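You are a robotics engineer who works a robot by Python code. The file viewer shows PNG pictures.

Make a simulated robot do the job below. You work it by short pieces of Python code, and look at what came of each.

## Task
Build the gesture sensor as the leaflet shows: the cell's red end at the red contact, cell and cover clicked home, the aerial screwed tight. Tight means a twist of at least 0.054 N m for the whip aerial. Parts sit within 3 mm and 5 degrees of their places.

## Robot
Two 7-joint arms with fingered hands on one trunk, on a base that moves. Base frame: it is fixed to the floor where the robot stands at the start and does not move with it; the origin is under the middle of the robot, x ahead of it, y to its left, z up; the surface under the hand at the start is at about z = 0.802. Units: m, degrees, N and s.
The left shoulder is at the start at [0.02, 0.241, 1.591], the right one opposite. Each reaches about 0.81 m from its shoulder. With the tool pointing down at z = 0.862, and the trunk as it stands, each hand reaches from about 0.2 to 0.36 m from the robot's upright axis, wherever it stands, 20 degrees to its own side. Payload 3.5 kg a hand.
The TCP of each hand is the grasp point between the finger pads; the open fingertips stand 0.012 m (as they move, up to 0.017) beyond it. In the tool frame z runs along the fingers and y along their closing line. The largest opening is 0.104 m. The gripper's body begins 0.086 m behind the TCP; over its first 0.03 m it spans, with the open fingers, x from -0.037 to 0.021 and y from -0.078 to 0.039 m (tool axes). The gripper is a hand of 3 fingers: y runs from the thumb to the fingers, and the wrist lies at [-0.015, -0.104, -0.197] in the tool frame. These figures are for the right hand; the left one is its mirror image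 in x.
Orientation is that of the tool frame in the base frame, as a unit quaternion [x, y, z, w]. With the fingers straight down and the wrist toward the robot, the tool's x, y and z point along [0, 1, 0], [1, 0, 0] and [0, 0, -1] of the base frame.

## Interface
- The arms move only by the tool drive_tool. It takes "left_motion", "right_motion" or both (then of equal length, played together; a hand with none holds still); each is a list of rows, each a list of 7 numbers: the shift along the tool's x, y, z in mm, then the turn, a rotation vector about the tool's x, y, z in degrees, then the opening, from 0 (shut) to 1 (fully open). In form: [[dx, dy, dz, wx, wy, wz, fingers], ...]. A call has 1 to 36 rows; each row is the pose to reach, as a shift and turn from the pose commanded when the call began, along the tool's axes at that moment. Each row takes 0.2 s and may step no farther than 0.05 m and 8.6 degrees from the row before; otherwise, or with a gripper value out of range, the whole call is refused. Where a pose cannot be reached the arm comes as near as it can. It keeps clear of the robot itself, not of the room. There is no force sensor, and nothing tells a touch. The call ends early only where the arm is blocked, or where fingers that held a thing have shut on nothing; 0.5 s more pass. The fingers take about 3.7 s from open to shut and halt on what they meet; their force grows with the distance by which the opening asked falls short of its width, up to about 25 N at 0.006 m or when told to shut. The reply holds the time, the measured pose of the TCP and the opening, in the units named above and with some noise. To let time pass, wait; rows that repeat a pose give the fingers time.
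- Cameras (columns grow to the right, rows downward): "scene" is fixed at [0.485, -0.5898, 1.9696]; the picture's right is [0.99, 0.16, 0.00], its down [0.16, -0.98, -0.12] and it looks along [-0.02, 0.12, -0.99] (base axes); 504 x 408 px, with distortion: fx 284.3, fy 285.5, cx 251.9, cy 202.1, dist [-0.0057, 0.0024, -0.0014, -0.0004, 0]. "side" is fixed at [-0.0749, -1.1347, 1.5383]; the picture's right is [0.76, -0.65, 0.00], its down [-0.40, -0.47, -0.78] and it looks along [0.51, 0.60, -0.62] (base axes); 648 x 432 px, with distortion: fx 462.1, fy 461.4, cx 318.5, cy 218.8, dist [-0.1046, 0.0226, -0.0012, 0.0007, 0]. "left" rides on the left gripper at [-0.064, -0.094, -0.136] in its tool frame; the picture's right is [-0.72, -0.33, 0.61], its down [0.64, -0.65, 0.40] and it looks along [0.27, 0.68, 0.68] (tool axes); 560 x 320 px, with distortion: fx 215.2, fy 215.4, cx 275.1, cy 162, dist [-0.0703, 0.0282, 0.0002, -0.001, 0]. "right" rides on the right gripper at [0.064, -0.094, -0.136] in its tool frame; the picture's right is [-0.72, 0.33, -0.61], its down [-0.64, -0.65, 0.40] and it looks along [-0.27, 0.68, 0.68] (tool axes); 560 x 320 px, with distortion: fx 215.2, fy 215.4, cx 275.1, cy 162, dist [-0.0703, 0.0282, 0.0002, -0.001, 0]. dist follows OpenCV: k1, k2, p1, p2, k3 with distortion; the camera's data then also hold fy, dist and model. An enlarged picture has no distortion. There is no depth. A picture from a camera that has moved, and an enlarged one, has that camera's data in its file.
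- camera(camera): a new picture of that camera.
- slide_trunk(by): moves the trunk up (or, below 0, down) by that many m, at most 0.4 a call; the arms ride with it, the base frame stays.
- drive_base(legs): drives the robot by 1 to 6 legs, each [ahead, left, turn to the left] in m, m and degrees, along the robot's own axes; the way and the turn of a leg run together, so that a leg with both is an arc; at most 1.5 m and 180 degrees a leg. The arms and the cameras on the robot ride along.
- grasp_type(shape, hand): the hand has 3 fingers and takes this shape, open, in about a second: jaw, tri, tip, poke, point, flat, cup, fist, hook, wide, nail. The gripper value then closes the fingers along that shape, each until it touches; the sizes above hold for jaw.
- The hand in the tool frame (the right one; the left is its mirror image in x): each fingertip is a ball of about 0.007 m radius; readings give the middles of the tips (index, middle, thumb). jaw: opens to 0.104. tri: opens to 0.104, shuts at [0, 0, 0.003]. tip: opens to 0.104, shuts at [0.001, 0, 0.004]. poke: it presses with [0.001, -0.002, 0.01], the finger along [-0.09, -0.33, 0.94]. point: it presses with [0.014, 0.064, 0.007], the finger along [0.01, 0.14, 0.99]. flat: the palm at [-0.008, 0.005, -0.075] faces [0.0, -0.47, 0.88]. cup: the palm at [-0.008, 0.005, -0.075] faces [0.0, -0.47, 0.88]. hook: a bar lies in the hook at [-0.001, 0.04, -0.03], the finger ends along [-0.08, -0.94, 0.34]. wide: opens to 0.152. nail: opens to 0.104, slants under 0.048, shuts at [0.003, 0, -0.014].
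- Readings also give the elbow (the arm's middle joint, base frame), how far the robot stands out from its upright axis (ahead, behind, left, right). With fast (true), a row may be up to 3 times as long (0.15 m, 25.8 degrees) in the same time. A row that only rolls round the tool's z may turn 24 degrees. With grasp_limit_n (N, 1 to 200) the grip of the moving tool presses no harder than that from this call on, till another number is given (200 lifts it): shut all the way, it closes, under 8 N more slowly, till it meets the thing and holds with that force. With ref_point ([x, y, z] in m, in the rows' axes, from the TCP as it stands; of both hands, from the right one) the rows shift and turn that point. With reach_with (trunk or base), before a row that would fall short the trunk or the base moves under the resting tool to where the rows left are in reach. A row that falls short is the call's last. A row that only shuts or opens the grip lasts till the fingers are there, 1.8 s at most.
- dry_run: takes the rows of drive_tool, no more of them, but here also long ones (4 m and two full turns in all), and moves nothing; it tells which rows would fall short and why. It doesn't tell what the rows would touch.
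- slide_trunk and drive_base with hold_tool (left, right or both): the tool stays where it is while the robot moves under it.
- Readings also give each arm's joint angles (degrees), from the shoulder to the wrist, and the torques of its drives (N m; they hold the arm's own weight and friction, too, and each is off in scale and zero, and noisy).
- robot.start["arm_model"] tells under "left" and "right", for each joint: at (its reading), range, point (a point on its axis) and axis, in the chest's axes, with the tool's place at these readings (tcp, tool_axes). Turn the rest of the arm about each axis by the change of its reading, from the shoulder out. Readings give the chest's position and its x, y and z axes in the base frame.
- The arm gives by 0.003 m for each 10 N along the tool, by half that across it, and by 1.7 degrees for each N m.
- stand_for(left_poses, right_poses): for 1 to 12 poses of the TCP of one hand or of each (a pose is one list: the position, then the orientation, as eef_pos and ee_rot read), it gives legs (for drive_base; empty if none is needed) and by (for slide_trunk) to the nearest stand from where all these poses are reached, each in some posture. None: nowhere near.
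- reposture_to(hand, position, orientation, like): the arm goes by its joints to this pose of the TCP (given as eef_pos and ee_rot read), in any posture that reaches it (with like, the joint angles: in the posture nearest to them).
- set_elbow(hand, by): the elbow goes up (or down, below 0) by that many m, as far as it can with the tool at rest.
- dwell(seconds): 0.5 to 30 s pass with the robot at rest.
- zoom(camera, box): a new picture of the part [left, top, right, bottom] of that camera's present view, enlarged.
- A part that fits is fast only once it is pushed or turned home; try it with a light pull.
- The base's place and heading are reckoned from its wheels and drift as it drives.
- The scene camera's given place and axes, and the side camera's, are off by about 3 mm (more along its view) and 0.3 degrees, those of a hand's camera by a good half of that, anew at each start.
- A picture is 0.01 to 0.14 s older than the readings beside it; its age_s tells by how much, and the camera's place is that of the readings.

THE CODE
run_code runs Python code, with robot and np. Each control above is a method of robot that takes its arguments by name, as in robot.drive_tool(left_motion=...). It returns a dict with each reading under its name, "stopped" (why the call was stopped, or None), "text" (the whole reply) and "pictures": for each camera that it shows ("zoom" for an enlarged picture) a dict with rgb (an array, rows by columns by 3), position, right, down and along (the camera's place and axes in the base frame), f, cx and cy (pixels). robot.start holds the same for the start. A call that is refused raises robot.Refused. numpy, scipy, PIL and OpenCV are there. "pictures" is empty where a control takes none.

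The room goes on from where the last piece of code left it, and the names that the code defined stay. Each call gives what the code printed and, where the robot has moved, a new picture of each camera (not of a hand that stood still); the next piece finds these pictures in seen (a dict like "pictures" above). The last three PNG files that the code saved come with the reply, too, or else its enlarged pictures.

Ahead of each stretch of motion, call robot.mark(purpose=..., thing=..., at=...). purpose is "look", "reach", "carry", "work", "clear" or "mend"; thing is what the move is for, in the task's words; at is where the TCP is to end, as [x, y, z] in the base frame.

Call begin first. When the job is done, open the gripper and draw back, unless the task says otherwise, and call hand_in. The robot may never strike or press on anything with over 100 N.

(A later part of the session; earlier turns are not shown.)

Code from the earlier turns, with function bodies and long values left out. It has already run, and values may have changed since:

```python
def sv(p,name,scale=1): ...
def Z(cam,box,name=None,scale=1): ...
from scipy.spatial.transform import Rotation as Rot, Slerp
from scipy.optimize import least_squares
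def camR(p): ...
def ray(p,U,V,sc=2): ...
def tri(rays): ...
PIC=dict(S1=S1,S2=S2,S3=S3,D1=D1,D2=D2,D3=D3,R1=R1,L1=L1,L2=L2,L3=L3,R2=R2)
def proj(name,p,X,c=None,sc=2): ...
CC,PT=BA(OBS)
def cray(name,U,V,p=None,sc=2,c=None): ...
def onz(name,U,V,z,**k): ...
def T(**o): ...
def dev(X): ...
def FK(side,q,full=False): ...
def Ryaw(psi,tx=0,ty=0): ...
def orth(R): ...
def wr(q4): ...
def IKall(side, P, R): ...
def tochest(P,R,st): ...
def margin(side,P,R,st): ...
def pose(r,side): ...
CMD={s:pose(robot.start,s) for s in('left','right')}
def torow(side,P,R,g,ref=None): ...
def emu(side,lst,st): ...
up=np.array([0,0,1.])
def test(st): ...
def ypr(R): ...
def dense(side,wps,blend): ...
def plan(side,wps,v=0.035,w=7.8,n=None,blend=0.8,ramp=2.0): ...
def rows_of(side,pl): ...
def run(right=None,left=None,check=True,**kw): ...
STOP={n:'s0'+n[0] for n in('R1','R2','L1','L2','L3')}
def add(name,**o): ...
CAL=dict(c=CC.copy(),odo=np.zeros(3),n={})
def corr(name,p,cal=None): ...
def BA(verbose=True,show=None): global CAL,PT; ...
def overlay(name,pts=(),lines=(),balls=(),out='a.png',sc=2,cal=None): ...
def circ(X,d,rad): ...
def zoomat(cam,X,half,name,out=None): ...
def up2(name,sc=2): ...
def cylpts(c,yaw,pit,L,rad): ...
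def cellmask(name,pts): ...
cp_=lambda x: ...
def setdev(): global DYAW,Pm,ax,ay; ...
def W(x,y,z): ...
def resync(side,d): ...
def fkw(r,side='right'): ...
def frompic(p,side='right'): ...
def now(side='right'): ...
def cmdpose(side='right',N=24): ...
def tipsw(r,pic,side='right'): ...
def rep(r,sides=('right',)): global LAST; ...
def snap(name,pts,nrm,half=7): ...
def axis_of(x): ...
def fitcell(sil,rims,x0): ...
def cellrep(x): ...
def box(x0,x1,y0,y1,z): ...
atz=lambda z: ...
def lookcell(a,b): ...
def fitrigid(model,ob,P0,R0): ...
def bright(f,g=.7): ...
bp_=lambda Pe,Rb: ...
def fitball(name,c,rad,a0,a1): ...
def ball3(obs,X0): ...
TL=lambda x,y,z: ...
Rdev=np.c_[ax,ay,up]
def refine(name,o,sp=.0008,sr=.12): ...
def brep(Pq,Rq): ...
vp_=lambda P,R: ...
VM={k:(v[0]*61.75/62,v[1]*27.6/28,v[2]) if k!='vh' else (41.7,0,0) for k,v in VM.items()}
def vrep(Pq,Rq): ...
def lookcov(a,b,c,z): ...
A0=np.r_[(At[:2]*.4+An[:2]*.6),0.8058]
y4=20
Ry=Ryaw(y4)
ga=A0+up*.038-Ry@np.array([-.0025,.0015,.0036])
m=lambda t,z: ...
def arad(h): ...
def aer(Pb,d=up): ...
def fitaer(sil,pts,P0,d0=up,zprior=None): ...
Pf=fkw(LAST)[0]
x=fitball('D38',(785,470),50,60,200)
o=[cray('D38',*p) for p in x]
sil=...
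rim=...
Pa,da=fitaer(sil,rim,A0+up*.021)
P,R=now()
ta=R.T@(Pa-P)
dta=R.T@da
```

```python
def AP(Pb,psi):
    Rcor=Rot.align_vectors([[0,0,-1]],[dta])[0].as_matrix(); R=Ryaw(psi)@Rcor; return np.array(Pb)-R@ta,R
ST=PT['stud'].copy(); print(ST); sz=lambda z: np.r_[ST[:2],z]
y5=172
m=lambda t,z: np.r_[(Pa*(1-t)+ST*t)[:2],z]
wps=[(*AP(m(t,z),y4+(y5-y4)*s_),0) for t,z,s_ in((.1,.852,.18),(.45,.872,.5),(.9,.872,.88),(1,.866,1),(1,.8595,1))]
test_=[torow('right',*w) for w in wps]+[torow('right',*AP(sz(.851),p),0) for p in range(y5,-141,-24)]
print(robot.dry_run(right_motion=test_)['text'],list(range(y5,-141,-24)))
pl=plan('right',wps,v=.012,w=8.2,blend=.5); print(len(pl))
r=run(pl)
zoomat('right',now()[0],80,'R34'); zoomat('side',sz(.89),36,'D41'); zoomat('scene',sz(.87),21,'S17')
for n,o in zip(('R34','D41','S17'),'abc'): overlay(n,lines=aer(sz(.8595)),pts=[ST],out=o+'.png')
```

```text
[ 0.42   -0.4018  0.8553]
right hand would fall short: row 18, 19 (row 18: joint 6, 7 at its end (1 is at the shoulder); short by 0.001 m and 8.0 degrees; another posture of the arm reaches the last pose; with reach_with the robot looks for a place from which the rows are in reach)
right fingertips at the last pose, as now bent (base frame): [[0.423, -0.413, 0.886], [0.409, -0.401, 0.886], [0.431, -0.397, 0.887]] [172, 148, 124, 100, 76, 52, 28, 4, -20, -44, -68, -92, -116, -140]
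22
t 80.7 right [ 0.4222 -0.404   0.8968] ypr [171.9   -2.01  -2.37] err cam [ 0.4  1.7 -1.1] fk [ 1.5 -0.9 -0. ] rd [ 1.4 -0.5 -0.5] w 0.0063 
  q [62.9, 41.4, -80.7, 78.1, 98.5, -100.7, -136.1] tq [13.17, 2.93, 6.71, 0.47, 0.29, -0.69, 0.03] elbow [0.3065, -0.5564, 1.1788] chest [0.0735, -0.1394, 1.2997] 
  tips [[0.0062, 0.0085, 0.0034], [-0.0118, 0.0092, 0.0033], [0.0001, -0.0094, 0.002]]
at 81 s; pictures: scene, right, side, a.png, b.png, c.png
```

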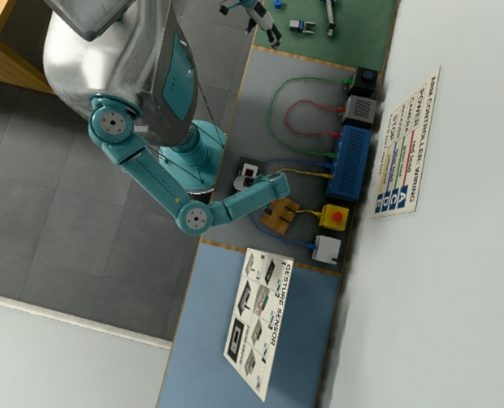

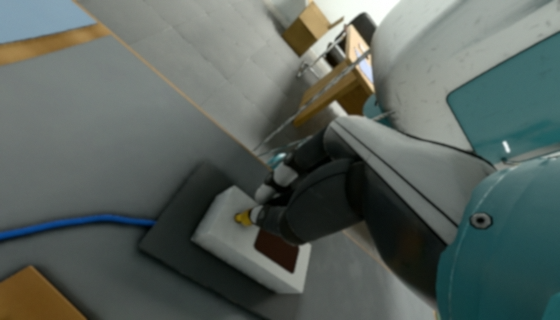

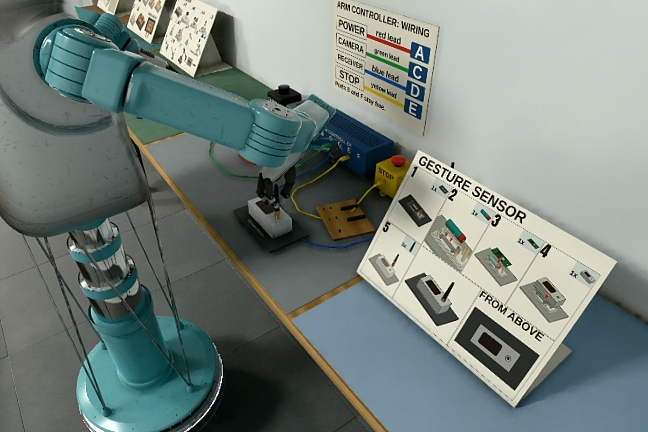

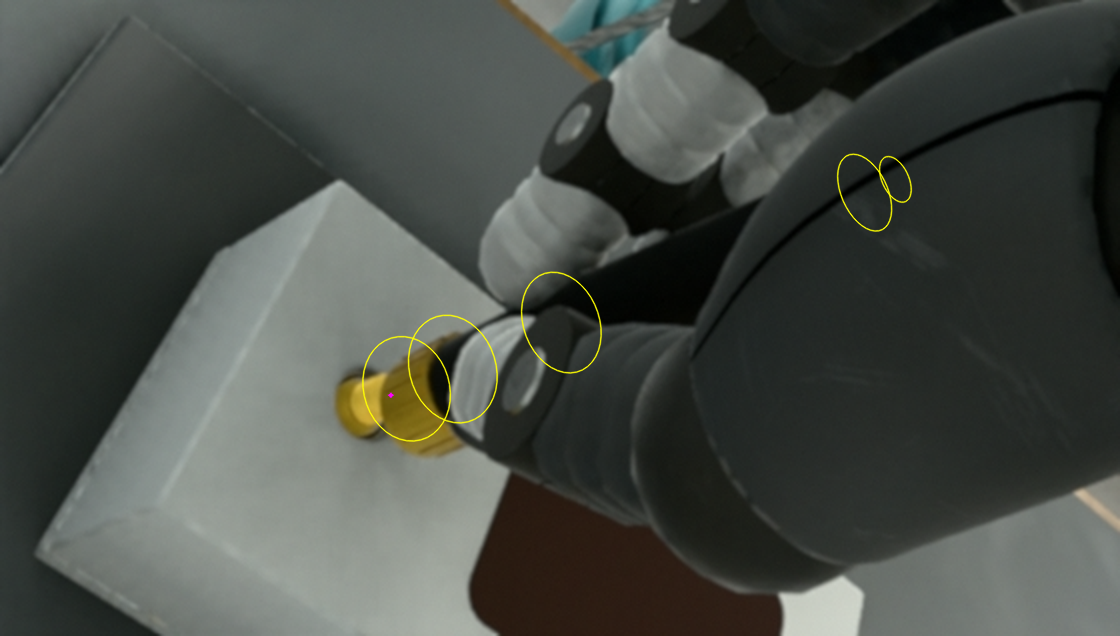

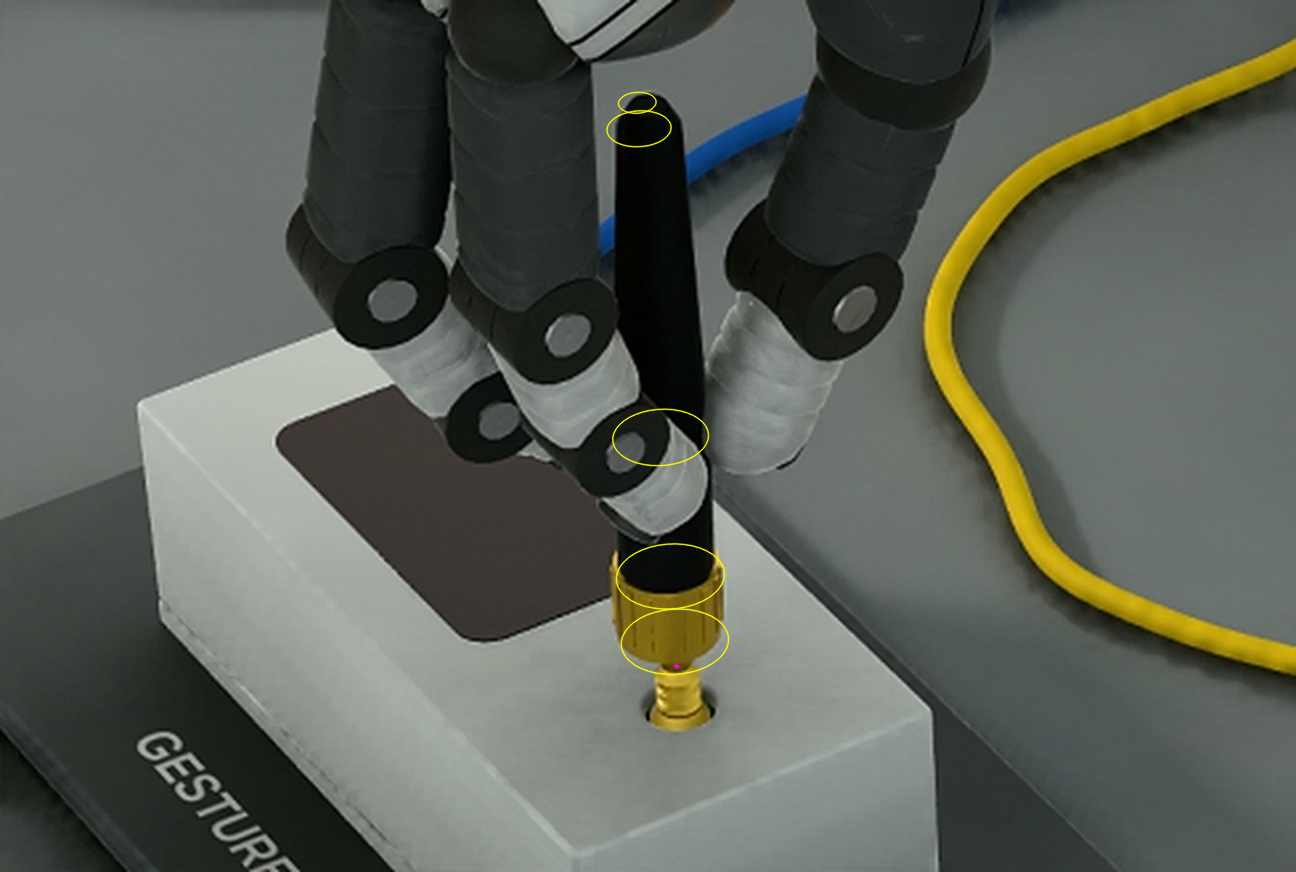

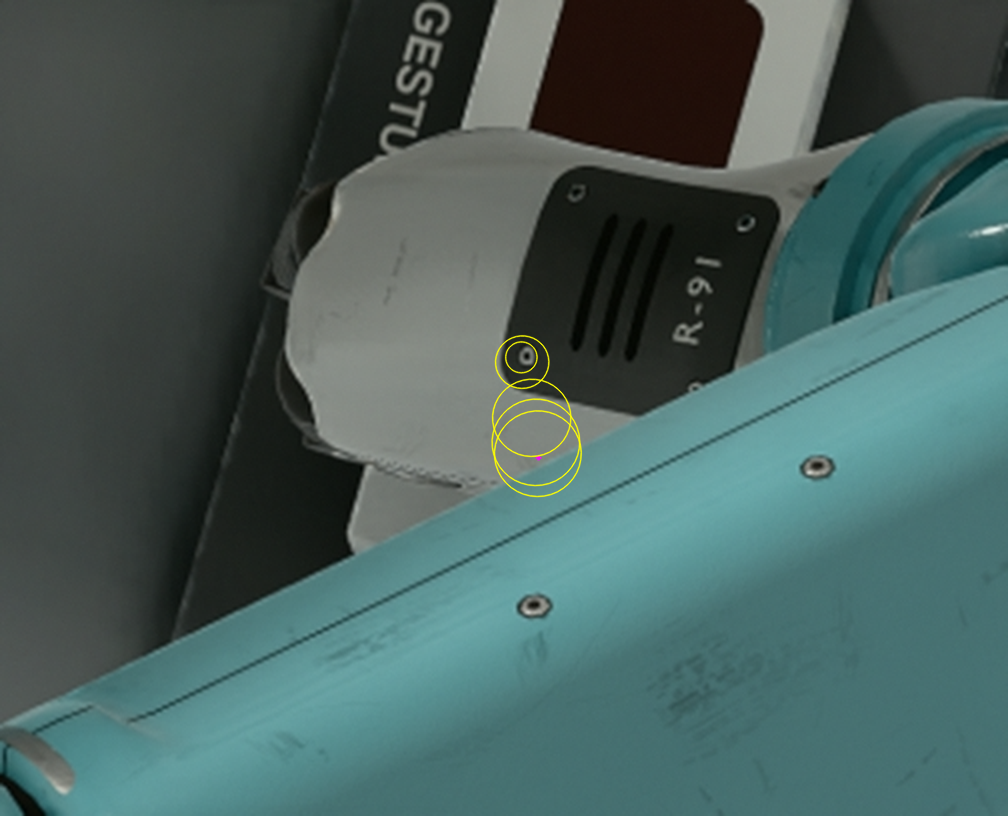

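```python
Pv,Rvv=fitrigid(VM,{'S15':dict(v1=(736,125),v2=(499,61),v4=(351,585),vh=(495,533)),'D41':dict(v2=(137,404),v4=(574,853),v3=(930,711)),'D34':dict(v1=(633,245))},W(10,0,848),Rdev); vrep(Pv,Rvv)
for k in('v1','v2','v3','v4'): PT['s'+k]=Pv+Rvv@np.array(VM[k])/1000
refine('R34',dict(sv4=(339,179),sv3=(158,508),sv1=(863,592),m3=(130,15)),sp=.001)
sil=[('R34',p) for p in snap('R34',[(490,320),(605,266),(665,240),(735,209)],(.4,.9),5)]
sil+=[('D41',p) for p in snap('D41',[(615,150),(615,200),(616,275),(683,140),(690,215),(697,290),(702,330),(713,545),(617,550)],(1,0),5)]
rim=[('D41',snap('D41',[p],n,4)[0],0) for p,n in(((645,660),(-.3,1)),((628,650),(-.7,.7)),((708,653),(.7,.7)))]+[('R34',snap('R34',[p],n,4)[0],0) for p,n in(((382,402),(1,0)),((395,368),(.7,.7)),((400,444),(-.7,.7)))]
rim+=[('R34',snap('R34',[p],n,4)[0],0.0112) for p,n in(((429,378),(1,0)),((443,345),(.7,.7)),((441,412),(-.7,.7)))]+[('D41',snap('D41',[(667,594)],(0,1),4)[0],.0112)]
Pa,da=fitaer(sil,rim,sz(.86))
P,R=now(); print('off',((Pa-ST)*1000).round(2),da,'tool',(R.T@(Pa-P-CAL['n'][STOP['R34']][:3])*1000).round(1),R.T@da)
stl=[circ(sz(.8487),up,.004),circ(sz(.8495),up,.003),circ(sz(.854),up,.003)]
overlay('R34',lines=aer(Pa,da)+stl); overlay('D41',lines=aer(Pa,da)+stl,out='b.png')
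```

```text
res [-1.4 -0.4 -0.7  0.5 -0.2 -1.6 -0.7 -3.1  1.1 -1.3  1.   1.3  0.1 -0.9  0.7  2.2]
top [  9.93  -0.35 848.46] bottom [  9.98  -0.57 814.46] hole [ 51.63  -0.44 848.51] rot [-0.37 -0.07 -0.12]
refine [17.96 -1.24 23.62] [ -4.53  -1.15 -10.25] [-11.7 -30.5  49.4 -50.3 -30.6  86.  -15.8   8.9]
res [-21.3 -10.1  -0.6  11.5   0.2   0.5   0.2   0.8   0.4   0.   -0.2  -1.2   1.   -0.3  -0.1  -1.3  23.4   3.6  37.6  19.3  -0.8  32.7  -1.1   0.3  -0.2]
off [1.97 3.72 2.81] [ 0.002  -0.0336  0.9994] tool [-1.9 16.8 63. ] [-0.0083  0.0284 -0.9996]
at 81 s; pictures: a.png, b.png
```

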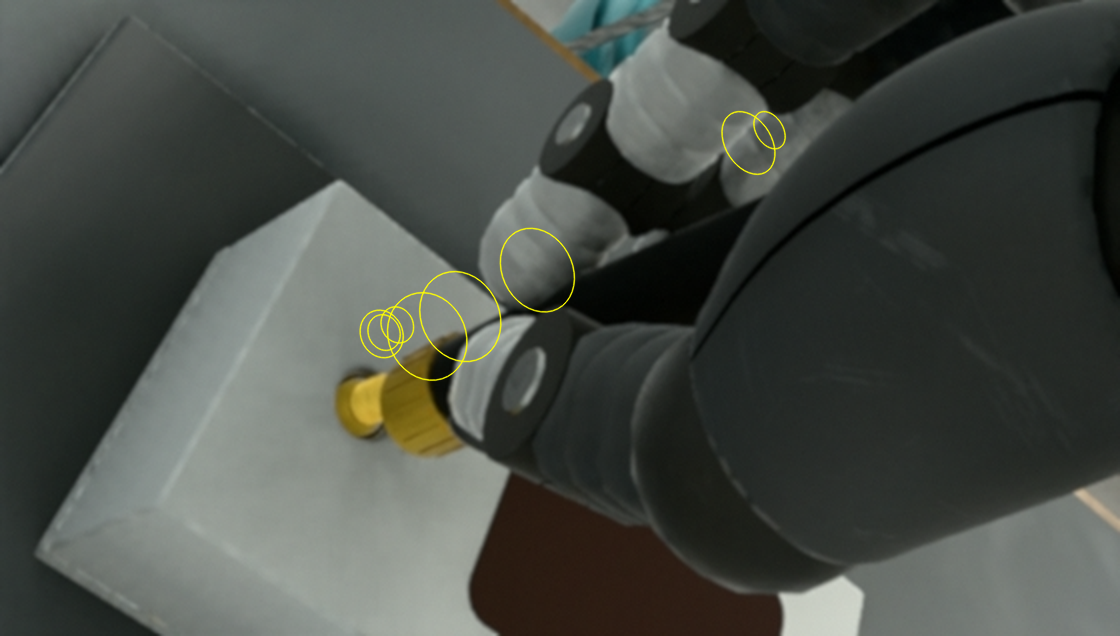

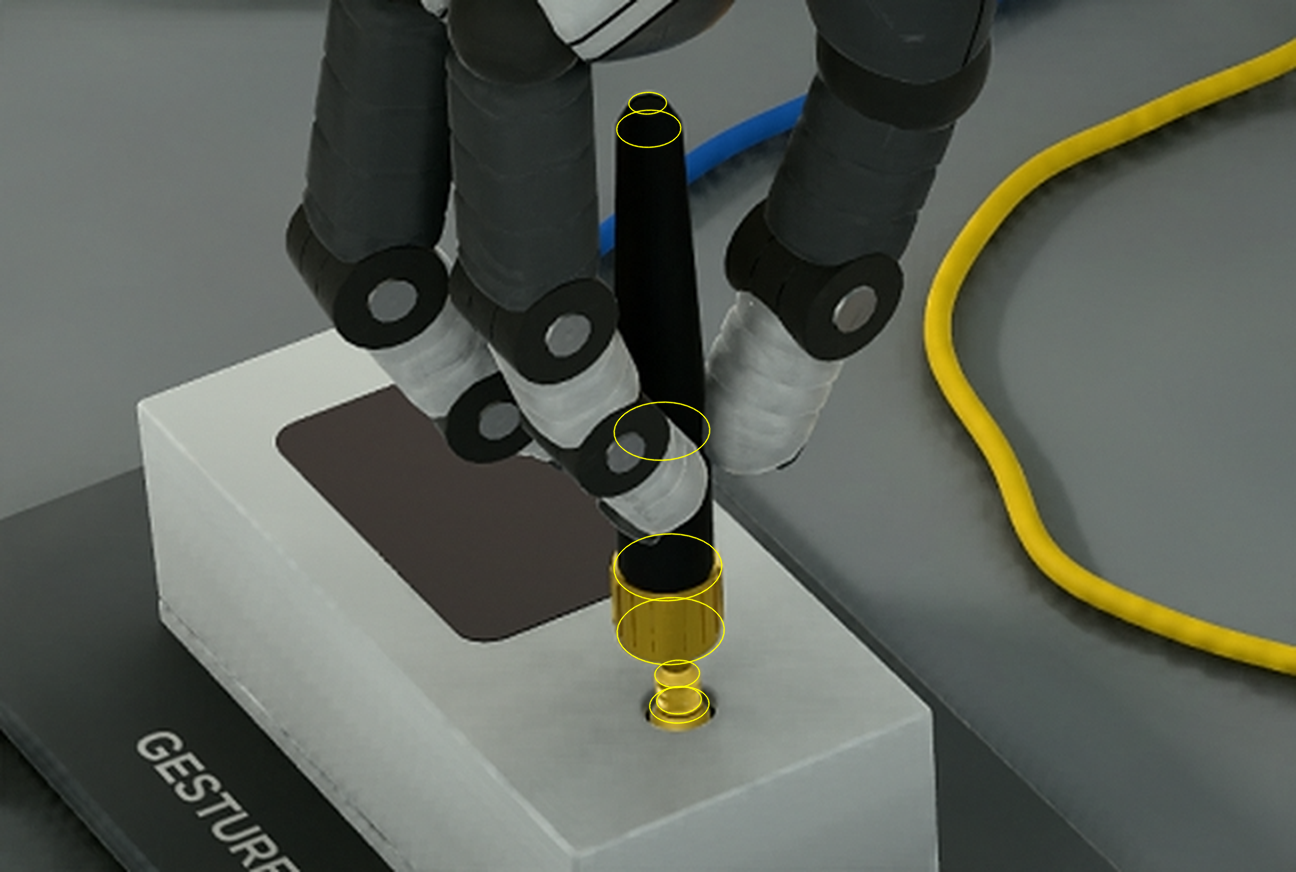

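```python
refine('R34',dict(sv4=(339,179),sv3=(158,508),sv2=(863,592),m3=(130,15)),sp=.001)
Pa,da=fitaer(sil,rim,sz(.86))
P,R=now(); print('off',((Pa-ST)*1000).round(2),da,'tool',(R.T@(Pa-P-CAL['n'][STOP['R34']][:3])*1000).round(1),R.T@da)
overlay('R34',lines=aer(Pa,da)+stl); overlay('D41',lines=aer(Pa,da)+stl,out='b.png')
```

```text
refine [-0.38 -0.52 -0.4 ] [ 0.29 -0.42 -0.14] [ 1.7 -0.5 -0.4 -3.9  2.   1.3 -3.4  4.6]
res [-1.9  0.2  0.8 -0.5  0.4  0.4 -0.2  0.2  0.2  0.1  0.1  0.1 -0.8  0.7  0.3  0.5 -0.6 -1.1 -1.3  0.4  1.  -0.5 -0.2  0.4 -0.1]
off [1.25 3.16 4.  ] [-0.0059 -0.0522  0.9986] tool [-4.2  0.1 37.3] [ 0.0112  0.0336 -0.9994]
at 81 s; pictures: a.png, b.png
```

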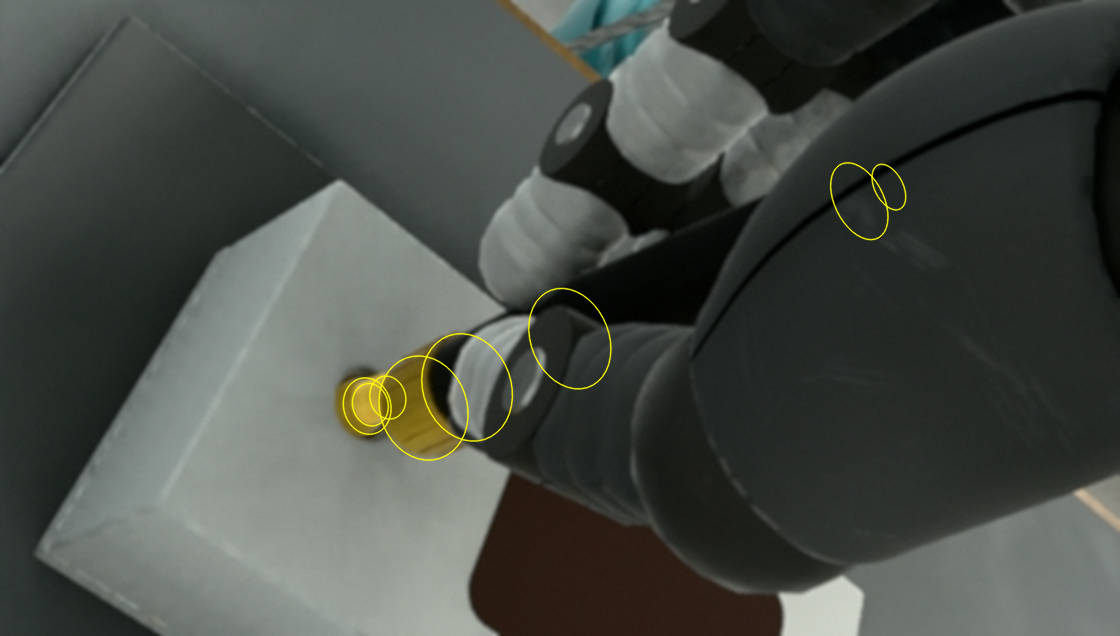

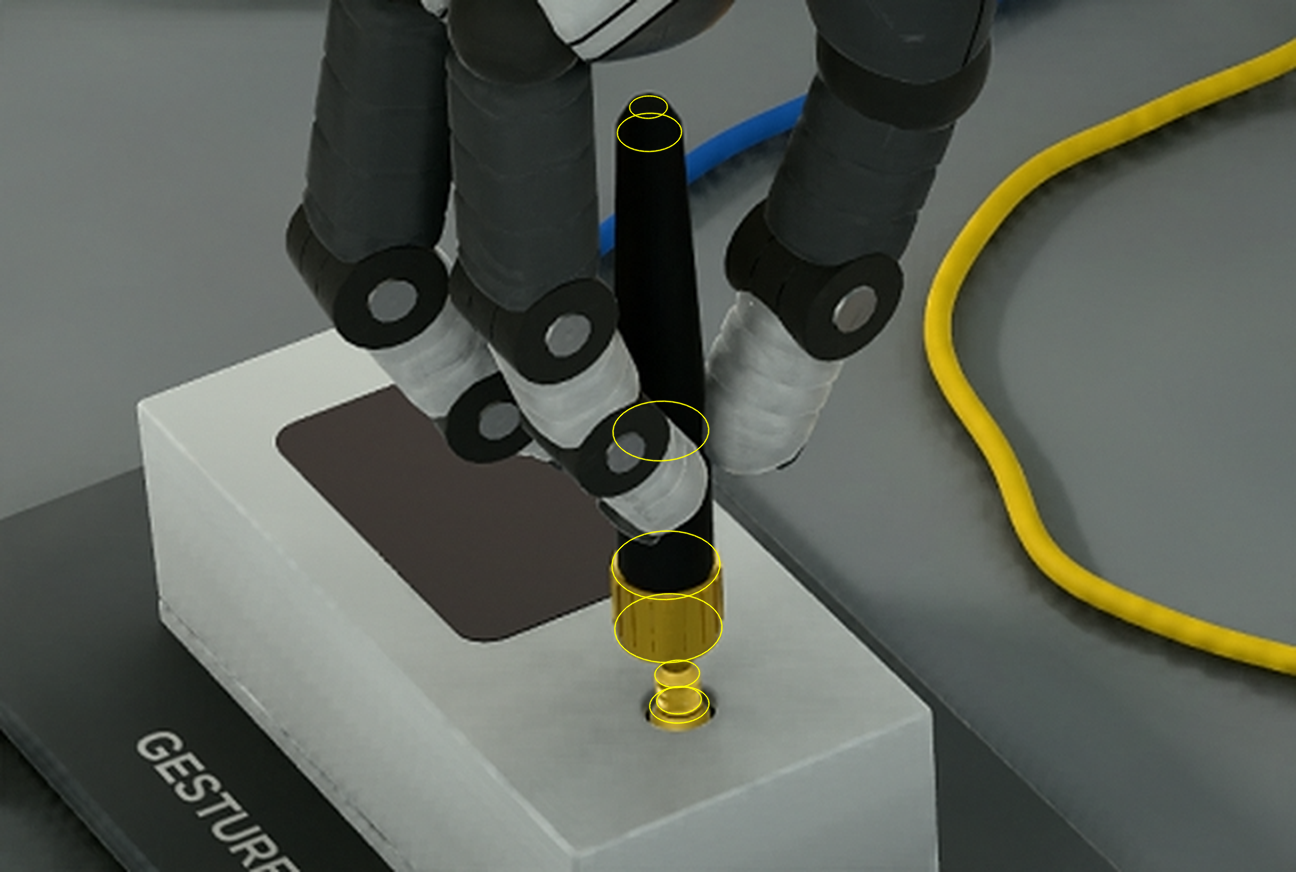

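```python
PT['svh']=sz(.8484)
refine('R34',dict(sv4=(339,179),sv3=(158,508),sv2=(863,592),svh=(366,403)),sp=.001,sr=.08)
Pa,da=fitaer(sil,rim,sz(.86))
print('off',((Pa-ST)*1000).round(2),da)
# aerial relative to the commanded pose
Pcmd,Rcmd=CMD['right']; Pn=(now()[0]+CAL['n'][STOP['R34']][:3]+fkw(LAST)[0])/2; print('hand error',(Pn-Pcmd)*1000)
ta=Rcmd.T@(Pa-(Pcmd*.6+Pn*.4)); dta=Rcmd.T@da; print(ta*1000,dta)
r=run(plan('right',[(*AP(sz(.8568),y5),0)],n=2))
def lookaer(a,b,z):
    zoomat('right',now()[0],80,a); zoomat('side',sz(.89),36,b)
    for n,o in zip((a,b),'ab'): overlay(n,lines=aer(sz(z)),pts=[PT[k] for k in('sv2','sv3','sv4')],out=o+'.png')
lookaer('R35','D42',.8568)
```

```text
refine [ 0.3  -0.45  0.52] [ 0.05 -0.01 -0.15] [ 0.2  0.9 -0.4 -3.8  1.5  0.9 -0.9  2.7]
res [-1.9  0.2  0.7 -0.5  0.4  0.4 -0.3  0.1  0.2  0.1  0.1  0.3 -1.   0.8  0.2  0.6 -1.1 -1.3 -1.6 -0.   0.9 -0.8  0.2  0.4 -0.1]
off [1.26 3.24 3.92] [-0.0009 -0.0461  0.9989]
hand error [ 1.0965  0.1651 -0.2768]
[-5.2121  0.6704 38.761 ] [ 0.0046  0.027  -0.9996]
t 81.5 right [ 0.4237 -0.4058  0.8946] ypr [171.83  -1.59   0.07] err cam [ 2.7  1.2 -1. ] fk [ 2.6 -0.8  0. ] rd [ 2.4 -0.7 -0.3] w 0.0063 
  q [63.2, 40.4, -81.5, 77.7, 97.2, -101.3, -134.3] tq [13.78, 3.33, 6.57, 0.69, 0.34, -0.73, 0.05] elbow [0.3104, -0.5544, 1.1744] chest [0.0737, -0.1392, 1.2997] 
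  tips [[0.0062, 0.0085, 0.0034], [-0.0118, 0.0092, 0.0033], [0.0001, -0.0094, 0.002]]
at 82 s; pictures: scene, side, a.png, b.png
```

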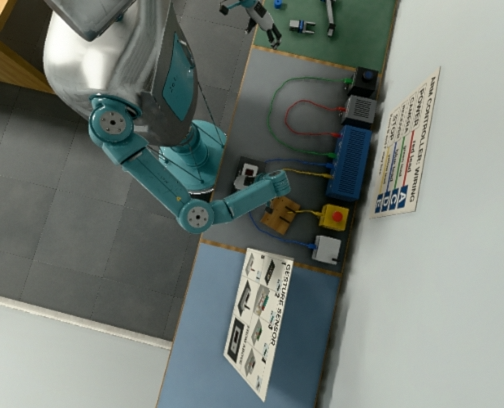

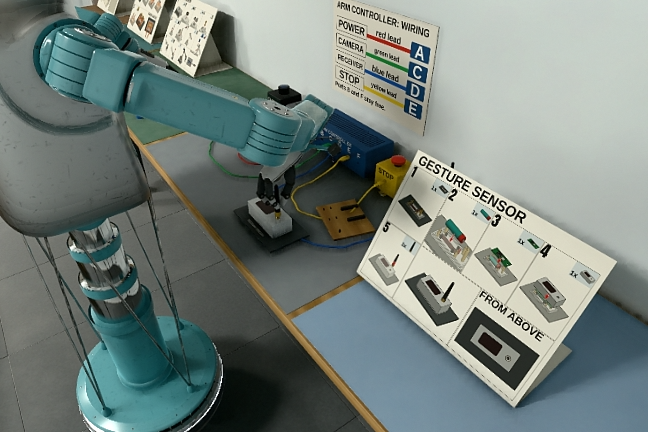

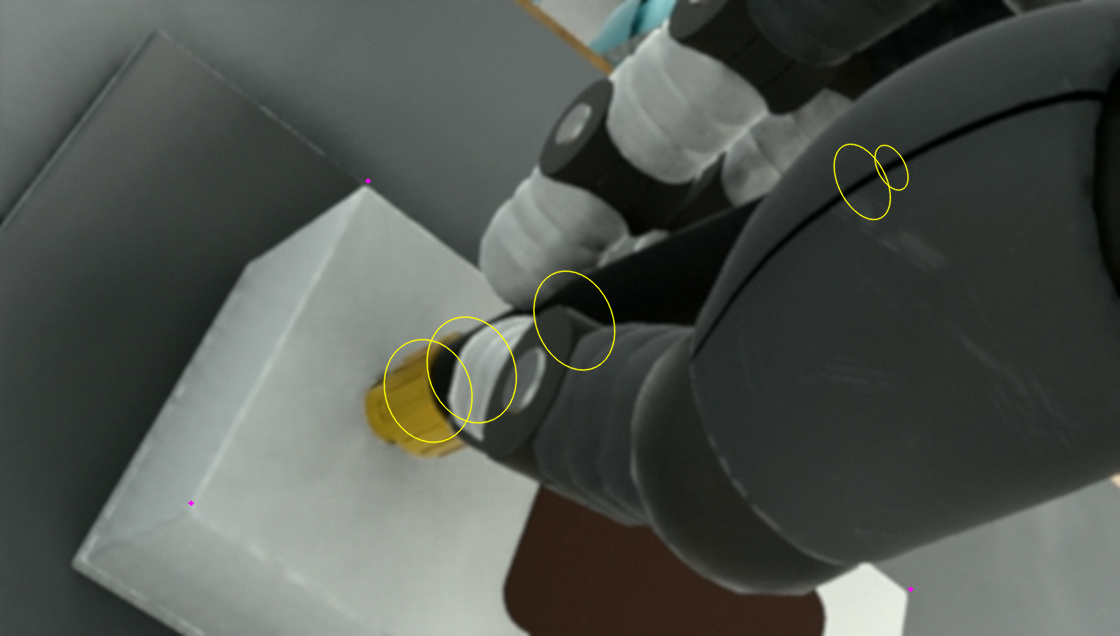

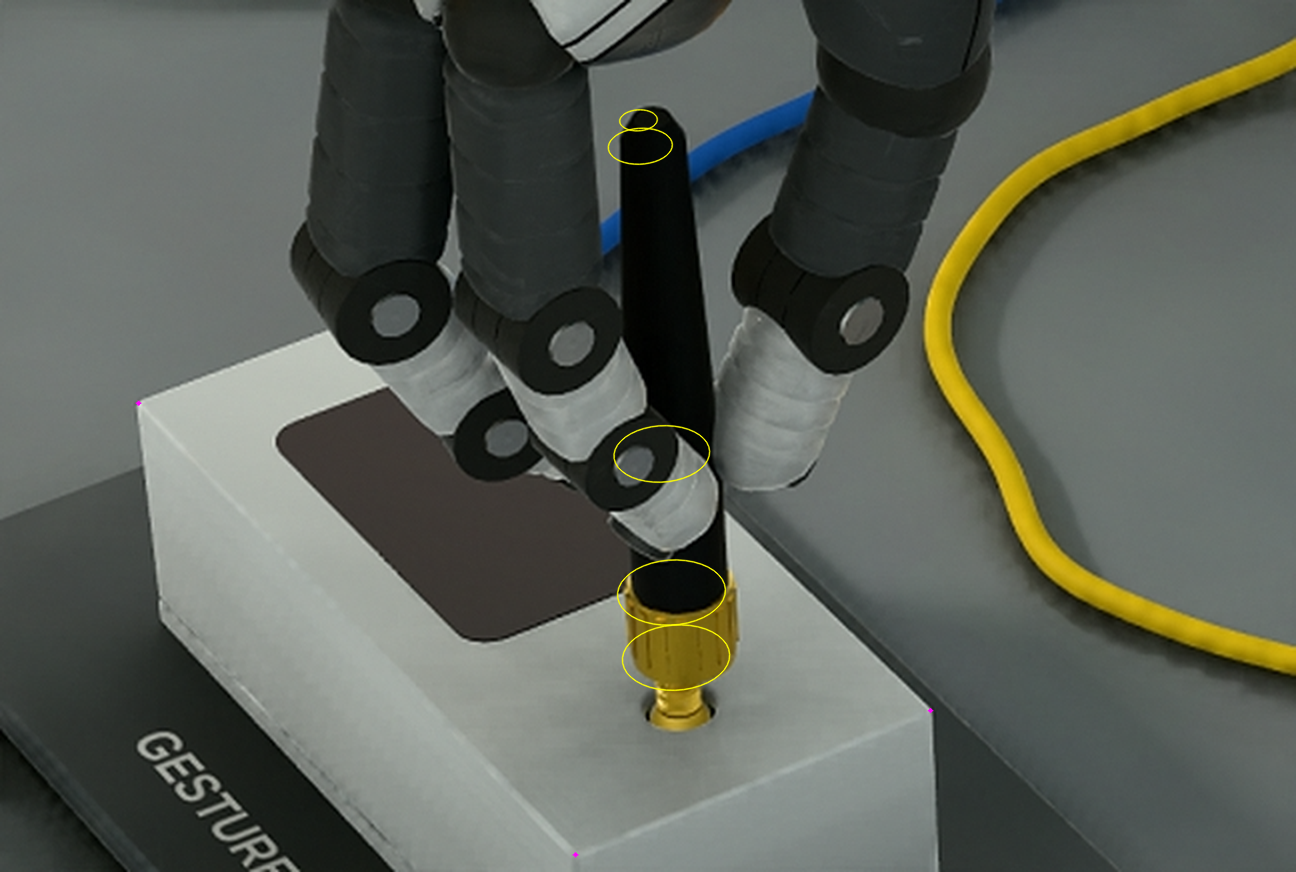

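```python
refine('R35',dict(sv4=(366,185),sv3=(191,512),sv2=(908,593)),sp=.001,sr=.08)
silR=[p for n,p in sil if n=='R34']; rimR=[(p,h) for n,p,h in rim if n=='R34']
print([(PIC[n]['cx'],PIC[n]['cy'],PIC[n]['f']) for n in('R34','R35')])
sil2=[('R35',p) for p in snap('R35',silR,(.4,.9),4)]+[('D42',p) for p in snap('D42',[(620,165),(621,200),(623,290),(689,160),(696,230),(704,310),(709,350),(726,565),(631,570)],(1,0),5)]
rim2=[('D42',snap('D42',[p],n,4)[0],0) for p,n in(((655,677),(-.4,1)),((641,667),(-.7,.7)),((722,671),(.7,.7)))]+[('R35',p,h) for p,h in rimR]+[('D42',snap('D42',[(680,613)],(0,1),4)[0],.0112)]
Pa,da=fitaer(sil2,rim2,sz(.857)); print('off',((Pa-ST)*1000).round(2),da)
print(cmdpose()[0],CMD['right'][0],now()[0])
```

```text
refine [-0.68 -0.46  0.57] [ 0.03  0.   -0.07] [ 0.4  1.4 -0.9 -1.5  0.8  0.2]
[(308.0, 10.3, 729.9), (308.0, 10.3, 729.9)]
res [-2.3  0.4  0.5 -0.4  0.1  0.3  0.2  0.1  0.4 -0.1  0.2 -0.3 -0.2  0.2 -0.2 -0.2  0.3 -0.4 -0.7  1.1  1.5  0.1 -0.1  0.4 -0. ]
off [1.62 0.18 1.56] [-0.0003 -0.0089  1.    ]
[ 0.4213 -0.4067  0.8955] [ 0.421  -0.407   0.8956] [ 0.4237 -0.4058  0.8946]
at 82 s; pictures: scene, side
```

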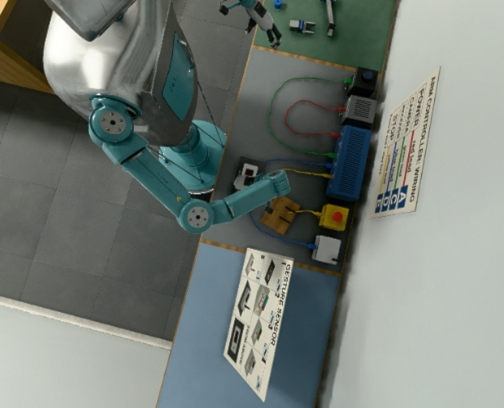

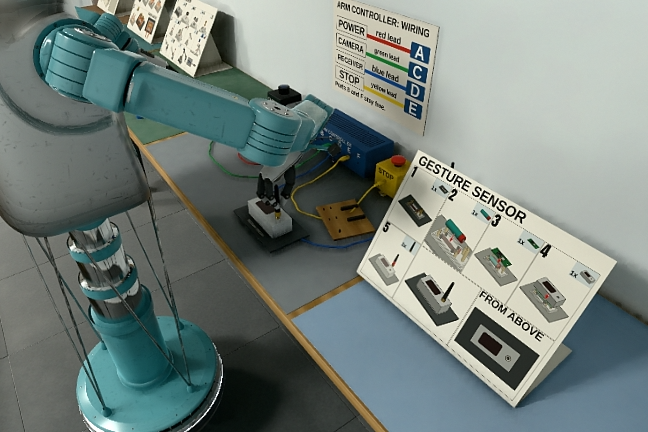

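```python
off=np.array([-.0012,-.0001,0])
r=run([(*AP(sz(z)+off,y5),0) for z in(.8565,.8555,.8540)])
lookaer('R36','D43',.854)
```

```text
t 82.3 right [ 0.4218 -0.4068  0.8929] ypr [171.85  -1.69   0.15] err cam [2.  0.4 0.1] fk [ 2.3 -1.2  0.8] rd [ 2.6 -0.6  0.8] w 0.0062 
  q [62.9, 40.5, -81.5, 77.8, 97.0, -101.1, -134.3] tq [12.92, 2.72, 6.46, 0.33, 0.29, -0.6, -0.01] elbow [0.3102, -0.5512, 1.1753] chest [0.0736, -0.1392, 1.2997] 
  tips [[0.0062, 0.0085, 0.0034], [-0.0118, 0.0092, 0.0033], [0.0001, -0.0094, 0.002]]
at 82 s; pictures: scene, side, a.png, b.png
```

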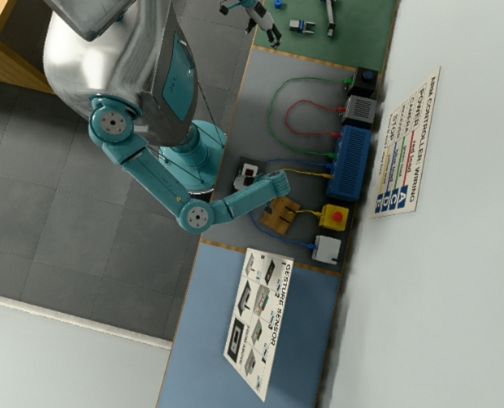

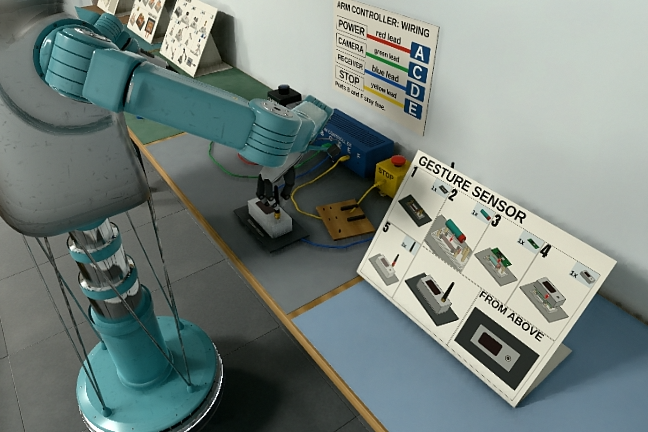

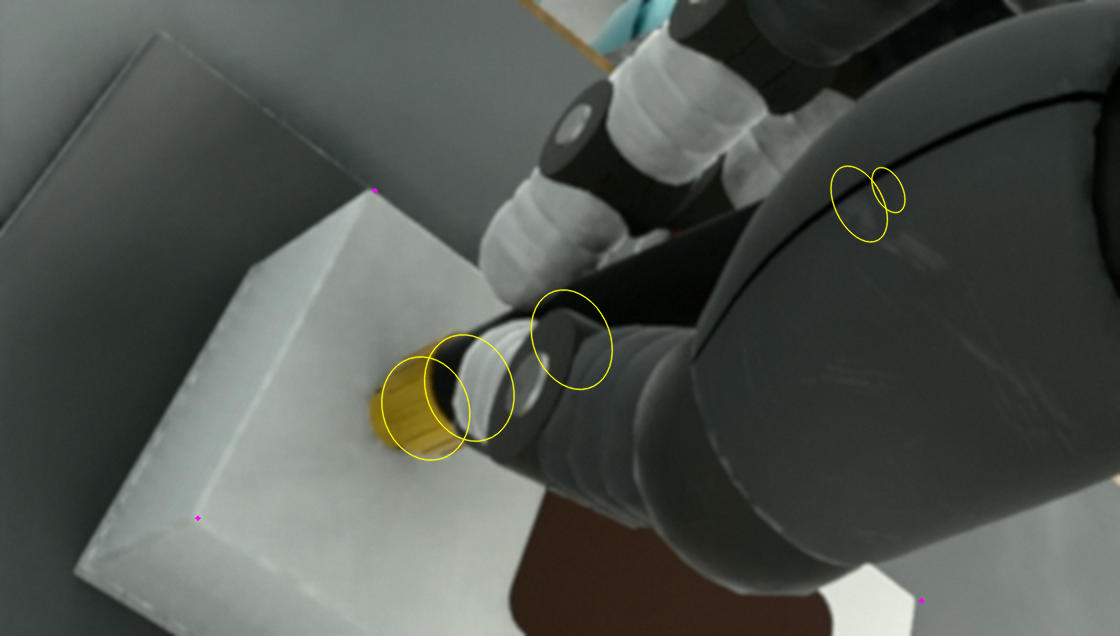

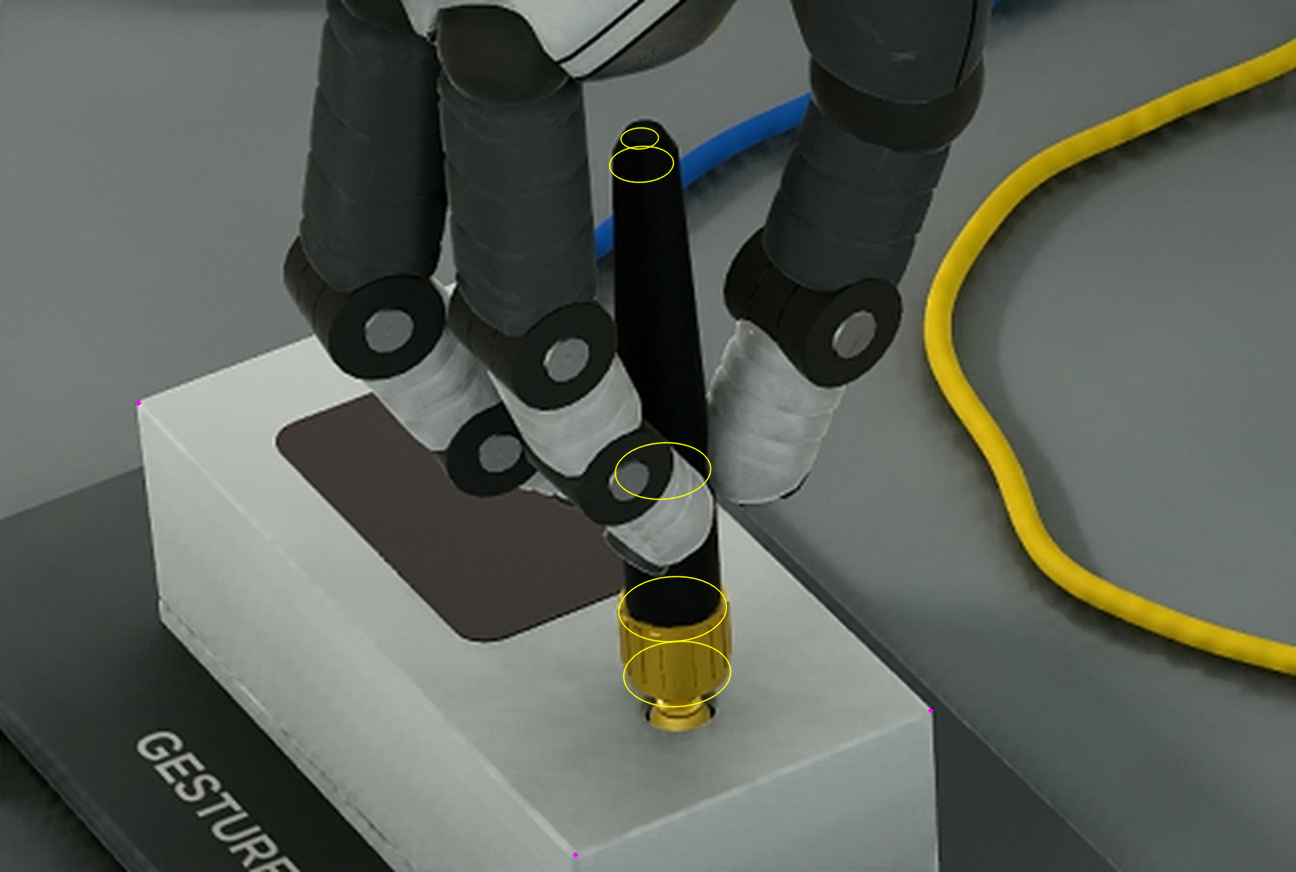

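```python
r=run([(*AP(sz(z)+off,y5),0) for z in(.8525,.851,.8495)])
lookaer('R37','D44',.8505)
```

```text
t 83.1 right [ 0.4211 -0.4062  0.8904] ypr [171.78  -1.54   0.04] err cam [1.3 1.  2.2] fk [ 1.4 -0.8  2.8] rd [2.3 0.7 3.7] w 0.0063 
  q [62.6, 40.4, -81.5, 77.7, 96.8, -100.8, -134.4] tq [9.23, 2.1, 4.58, 0.86, 0.52, 0.22, -0.05] elbow [0.3086, -0.5523, 1.1758] chest [0.0734, -0.1394, 1.2998] 
  tips [[0.0061, 0.0073, 0.0036], [-0.0118, 0.0092, 0.0033], [0.0001, -0.0094, 0.002]]
at 83 s; pictures: scene, side, a.png, b.png
```

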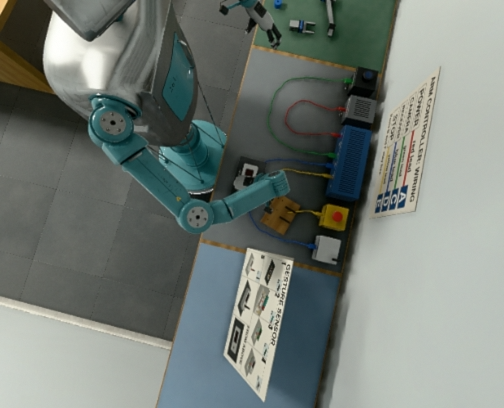

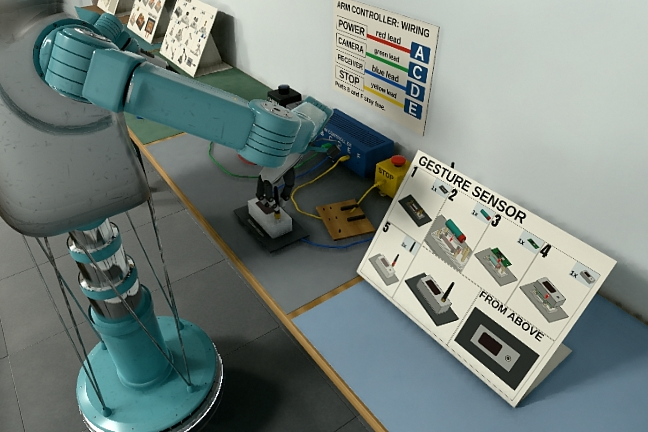

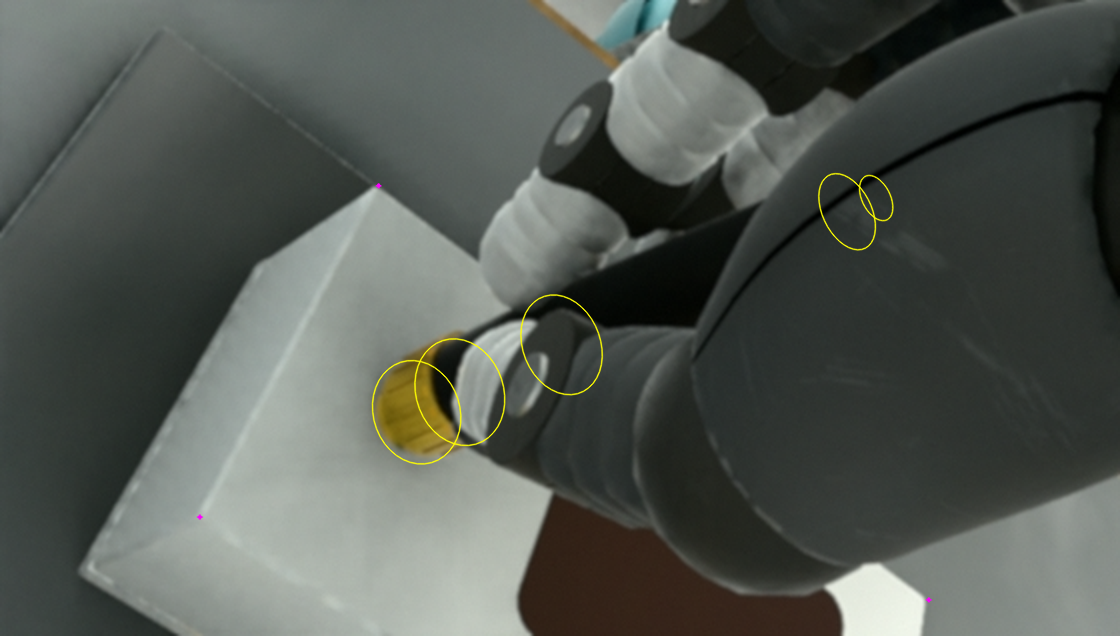

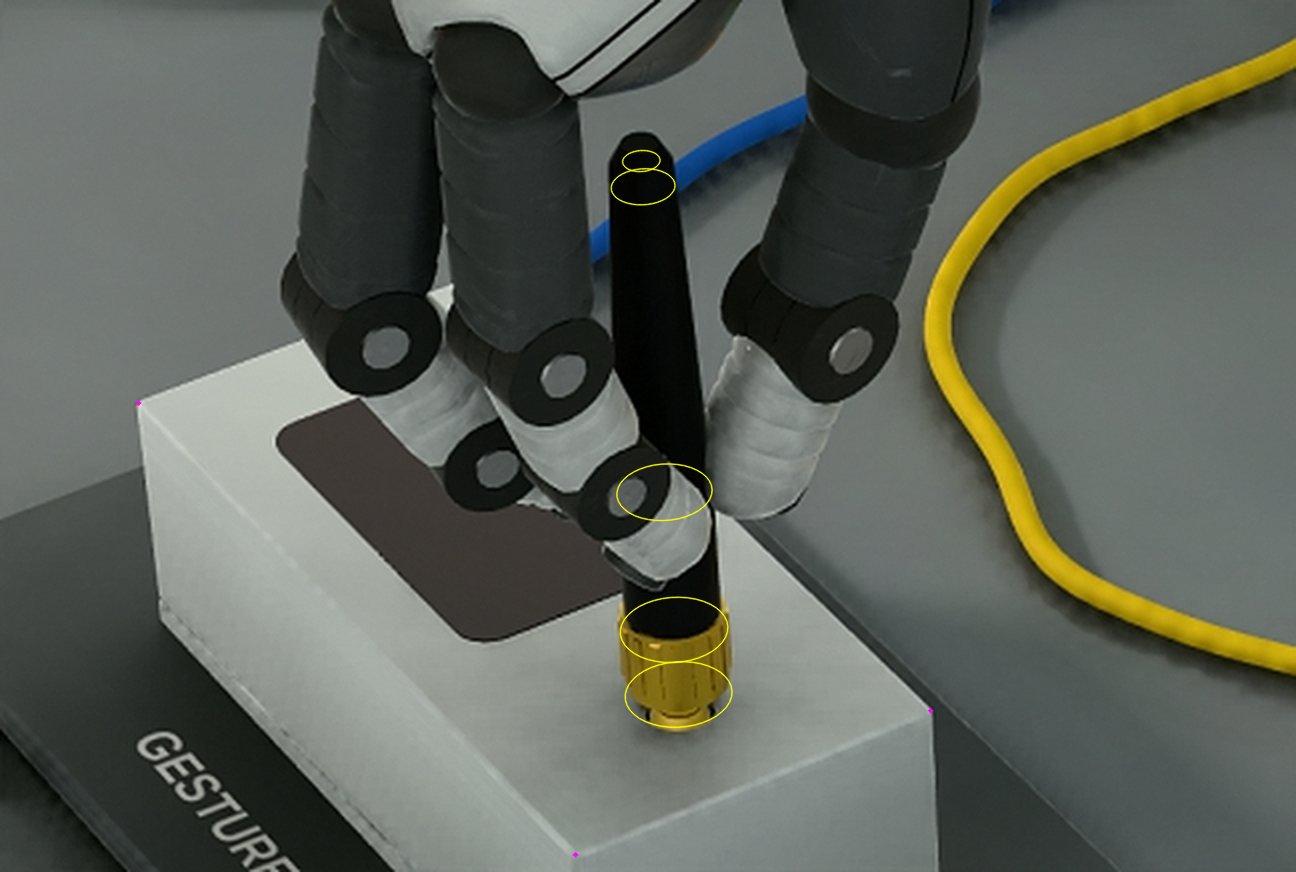

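```python
ta=np.array([-.0039,.0007,.0375]); AX=np.array([ST[0],ST[1]-.0012,0])
def turn(p0,p1,z0,z1,g=0,step=8.3):
    n=int(np.ceil(abs(p1-p0)/step)); out=[]
    for t in np.arange(1,n+1)/n:
        p=p0+(p1-p0)*t; o=np.array([-.0008,0,0])*np.clip((p-110)/62,0,1)
        out.append((*AP(AX+o+up*(z0+(z1-z0)*t),p),g))
    return out
robot.mark(purpose='work',thing='aerial',at=AP(AX+up*.849,-92)[0].round(4).tolist())
zoomat('side',sz(.86),14,'N0')
r=run(turn(172,82,.8518,.8510))
lookaer('R38','D45',.852); zoomat('side',sz(.86),14,'N1'); sv(np.hstack([up2('N0')[:,330:970],up2('N1')[:,330:970]]),'c.png')
```

```text
t 85.8 right [ 0.4165 -0.4031  0.89  ] ypr [81.96 -1.67  0.08] err cam [0.5 1.1 1.5] fk [-0.4  0.4  2.2] rd [ 0.7 -0.7  2.1] w 0.0063 
  q [43.6, 66.8, -69.1, 101.9, 103.7, -46.8, -66.9] tq [7.87, 5.22, 5.47, 0.67, 0.09, 0.74, -0.02] elbow [0.1986, -0.6467, 1.1972] chest [0.0723, -0.1384, 1.3002] 
  tips [[0.0061, 0.0073, 0.0036], [-0.0118, 0.0092, 0.0033], [-0.0021, -0.0089, 0.0015]]
at 86 s; pictures: scene, right, side, a.png, b.png, c.png
```

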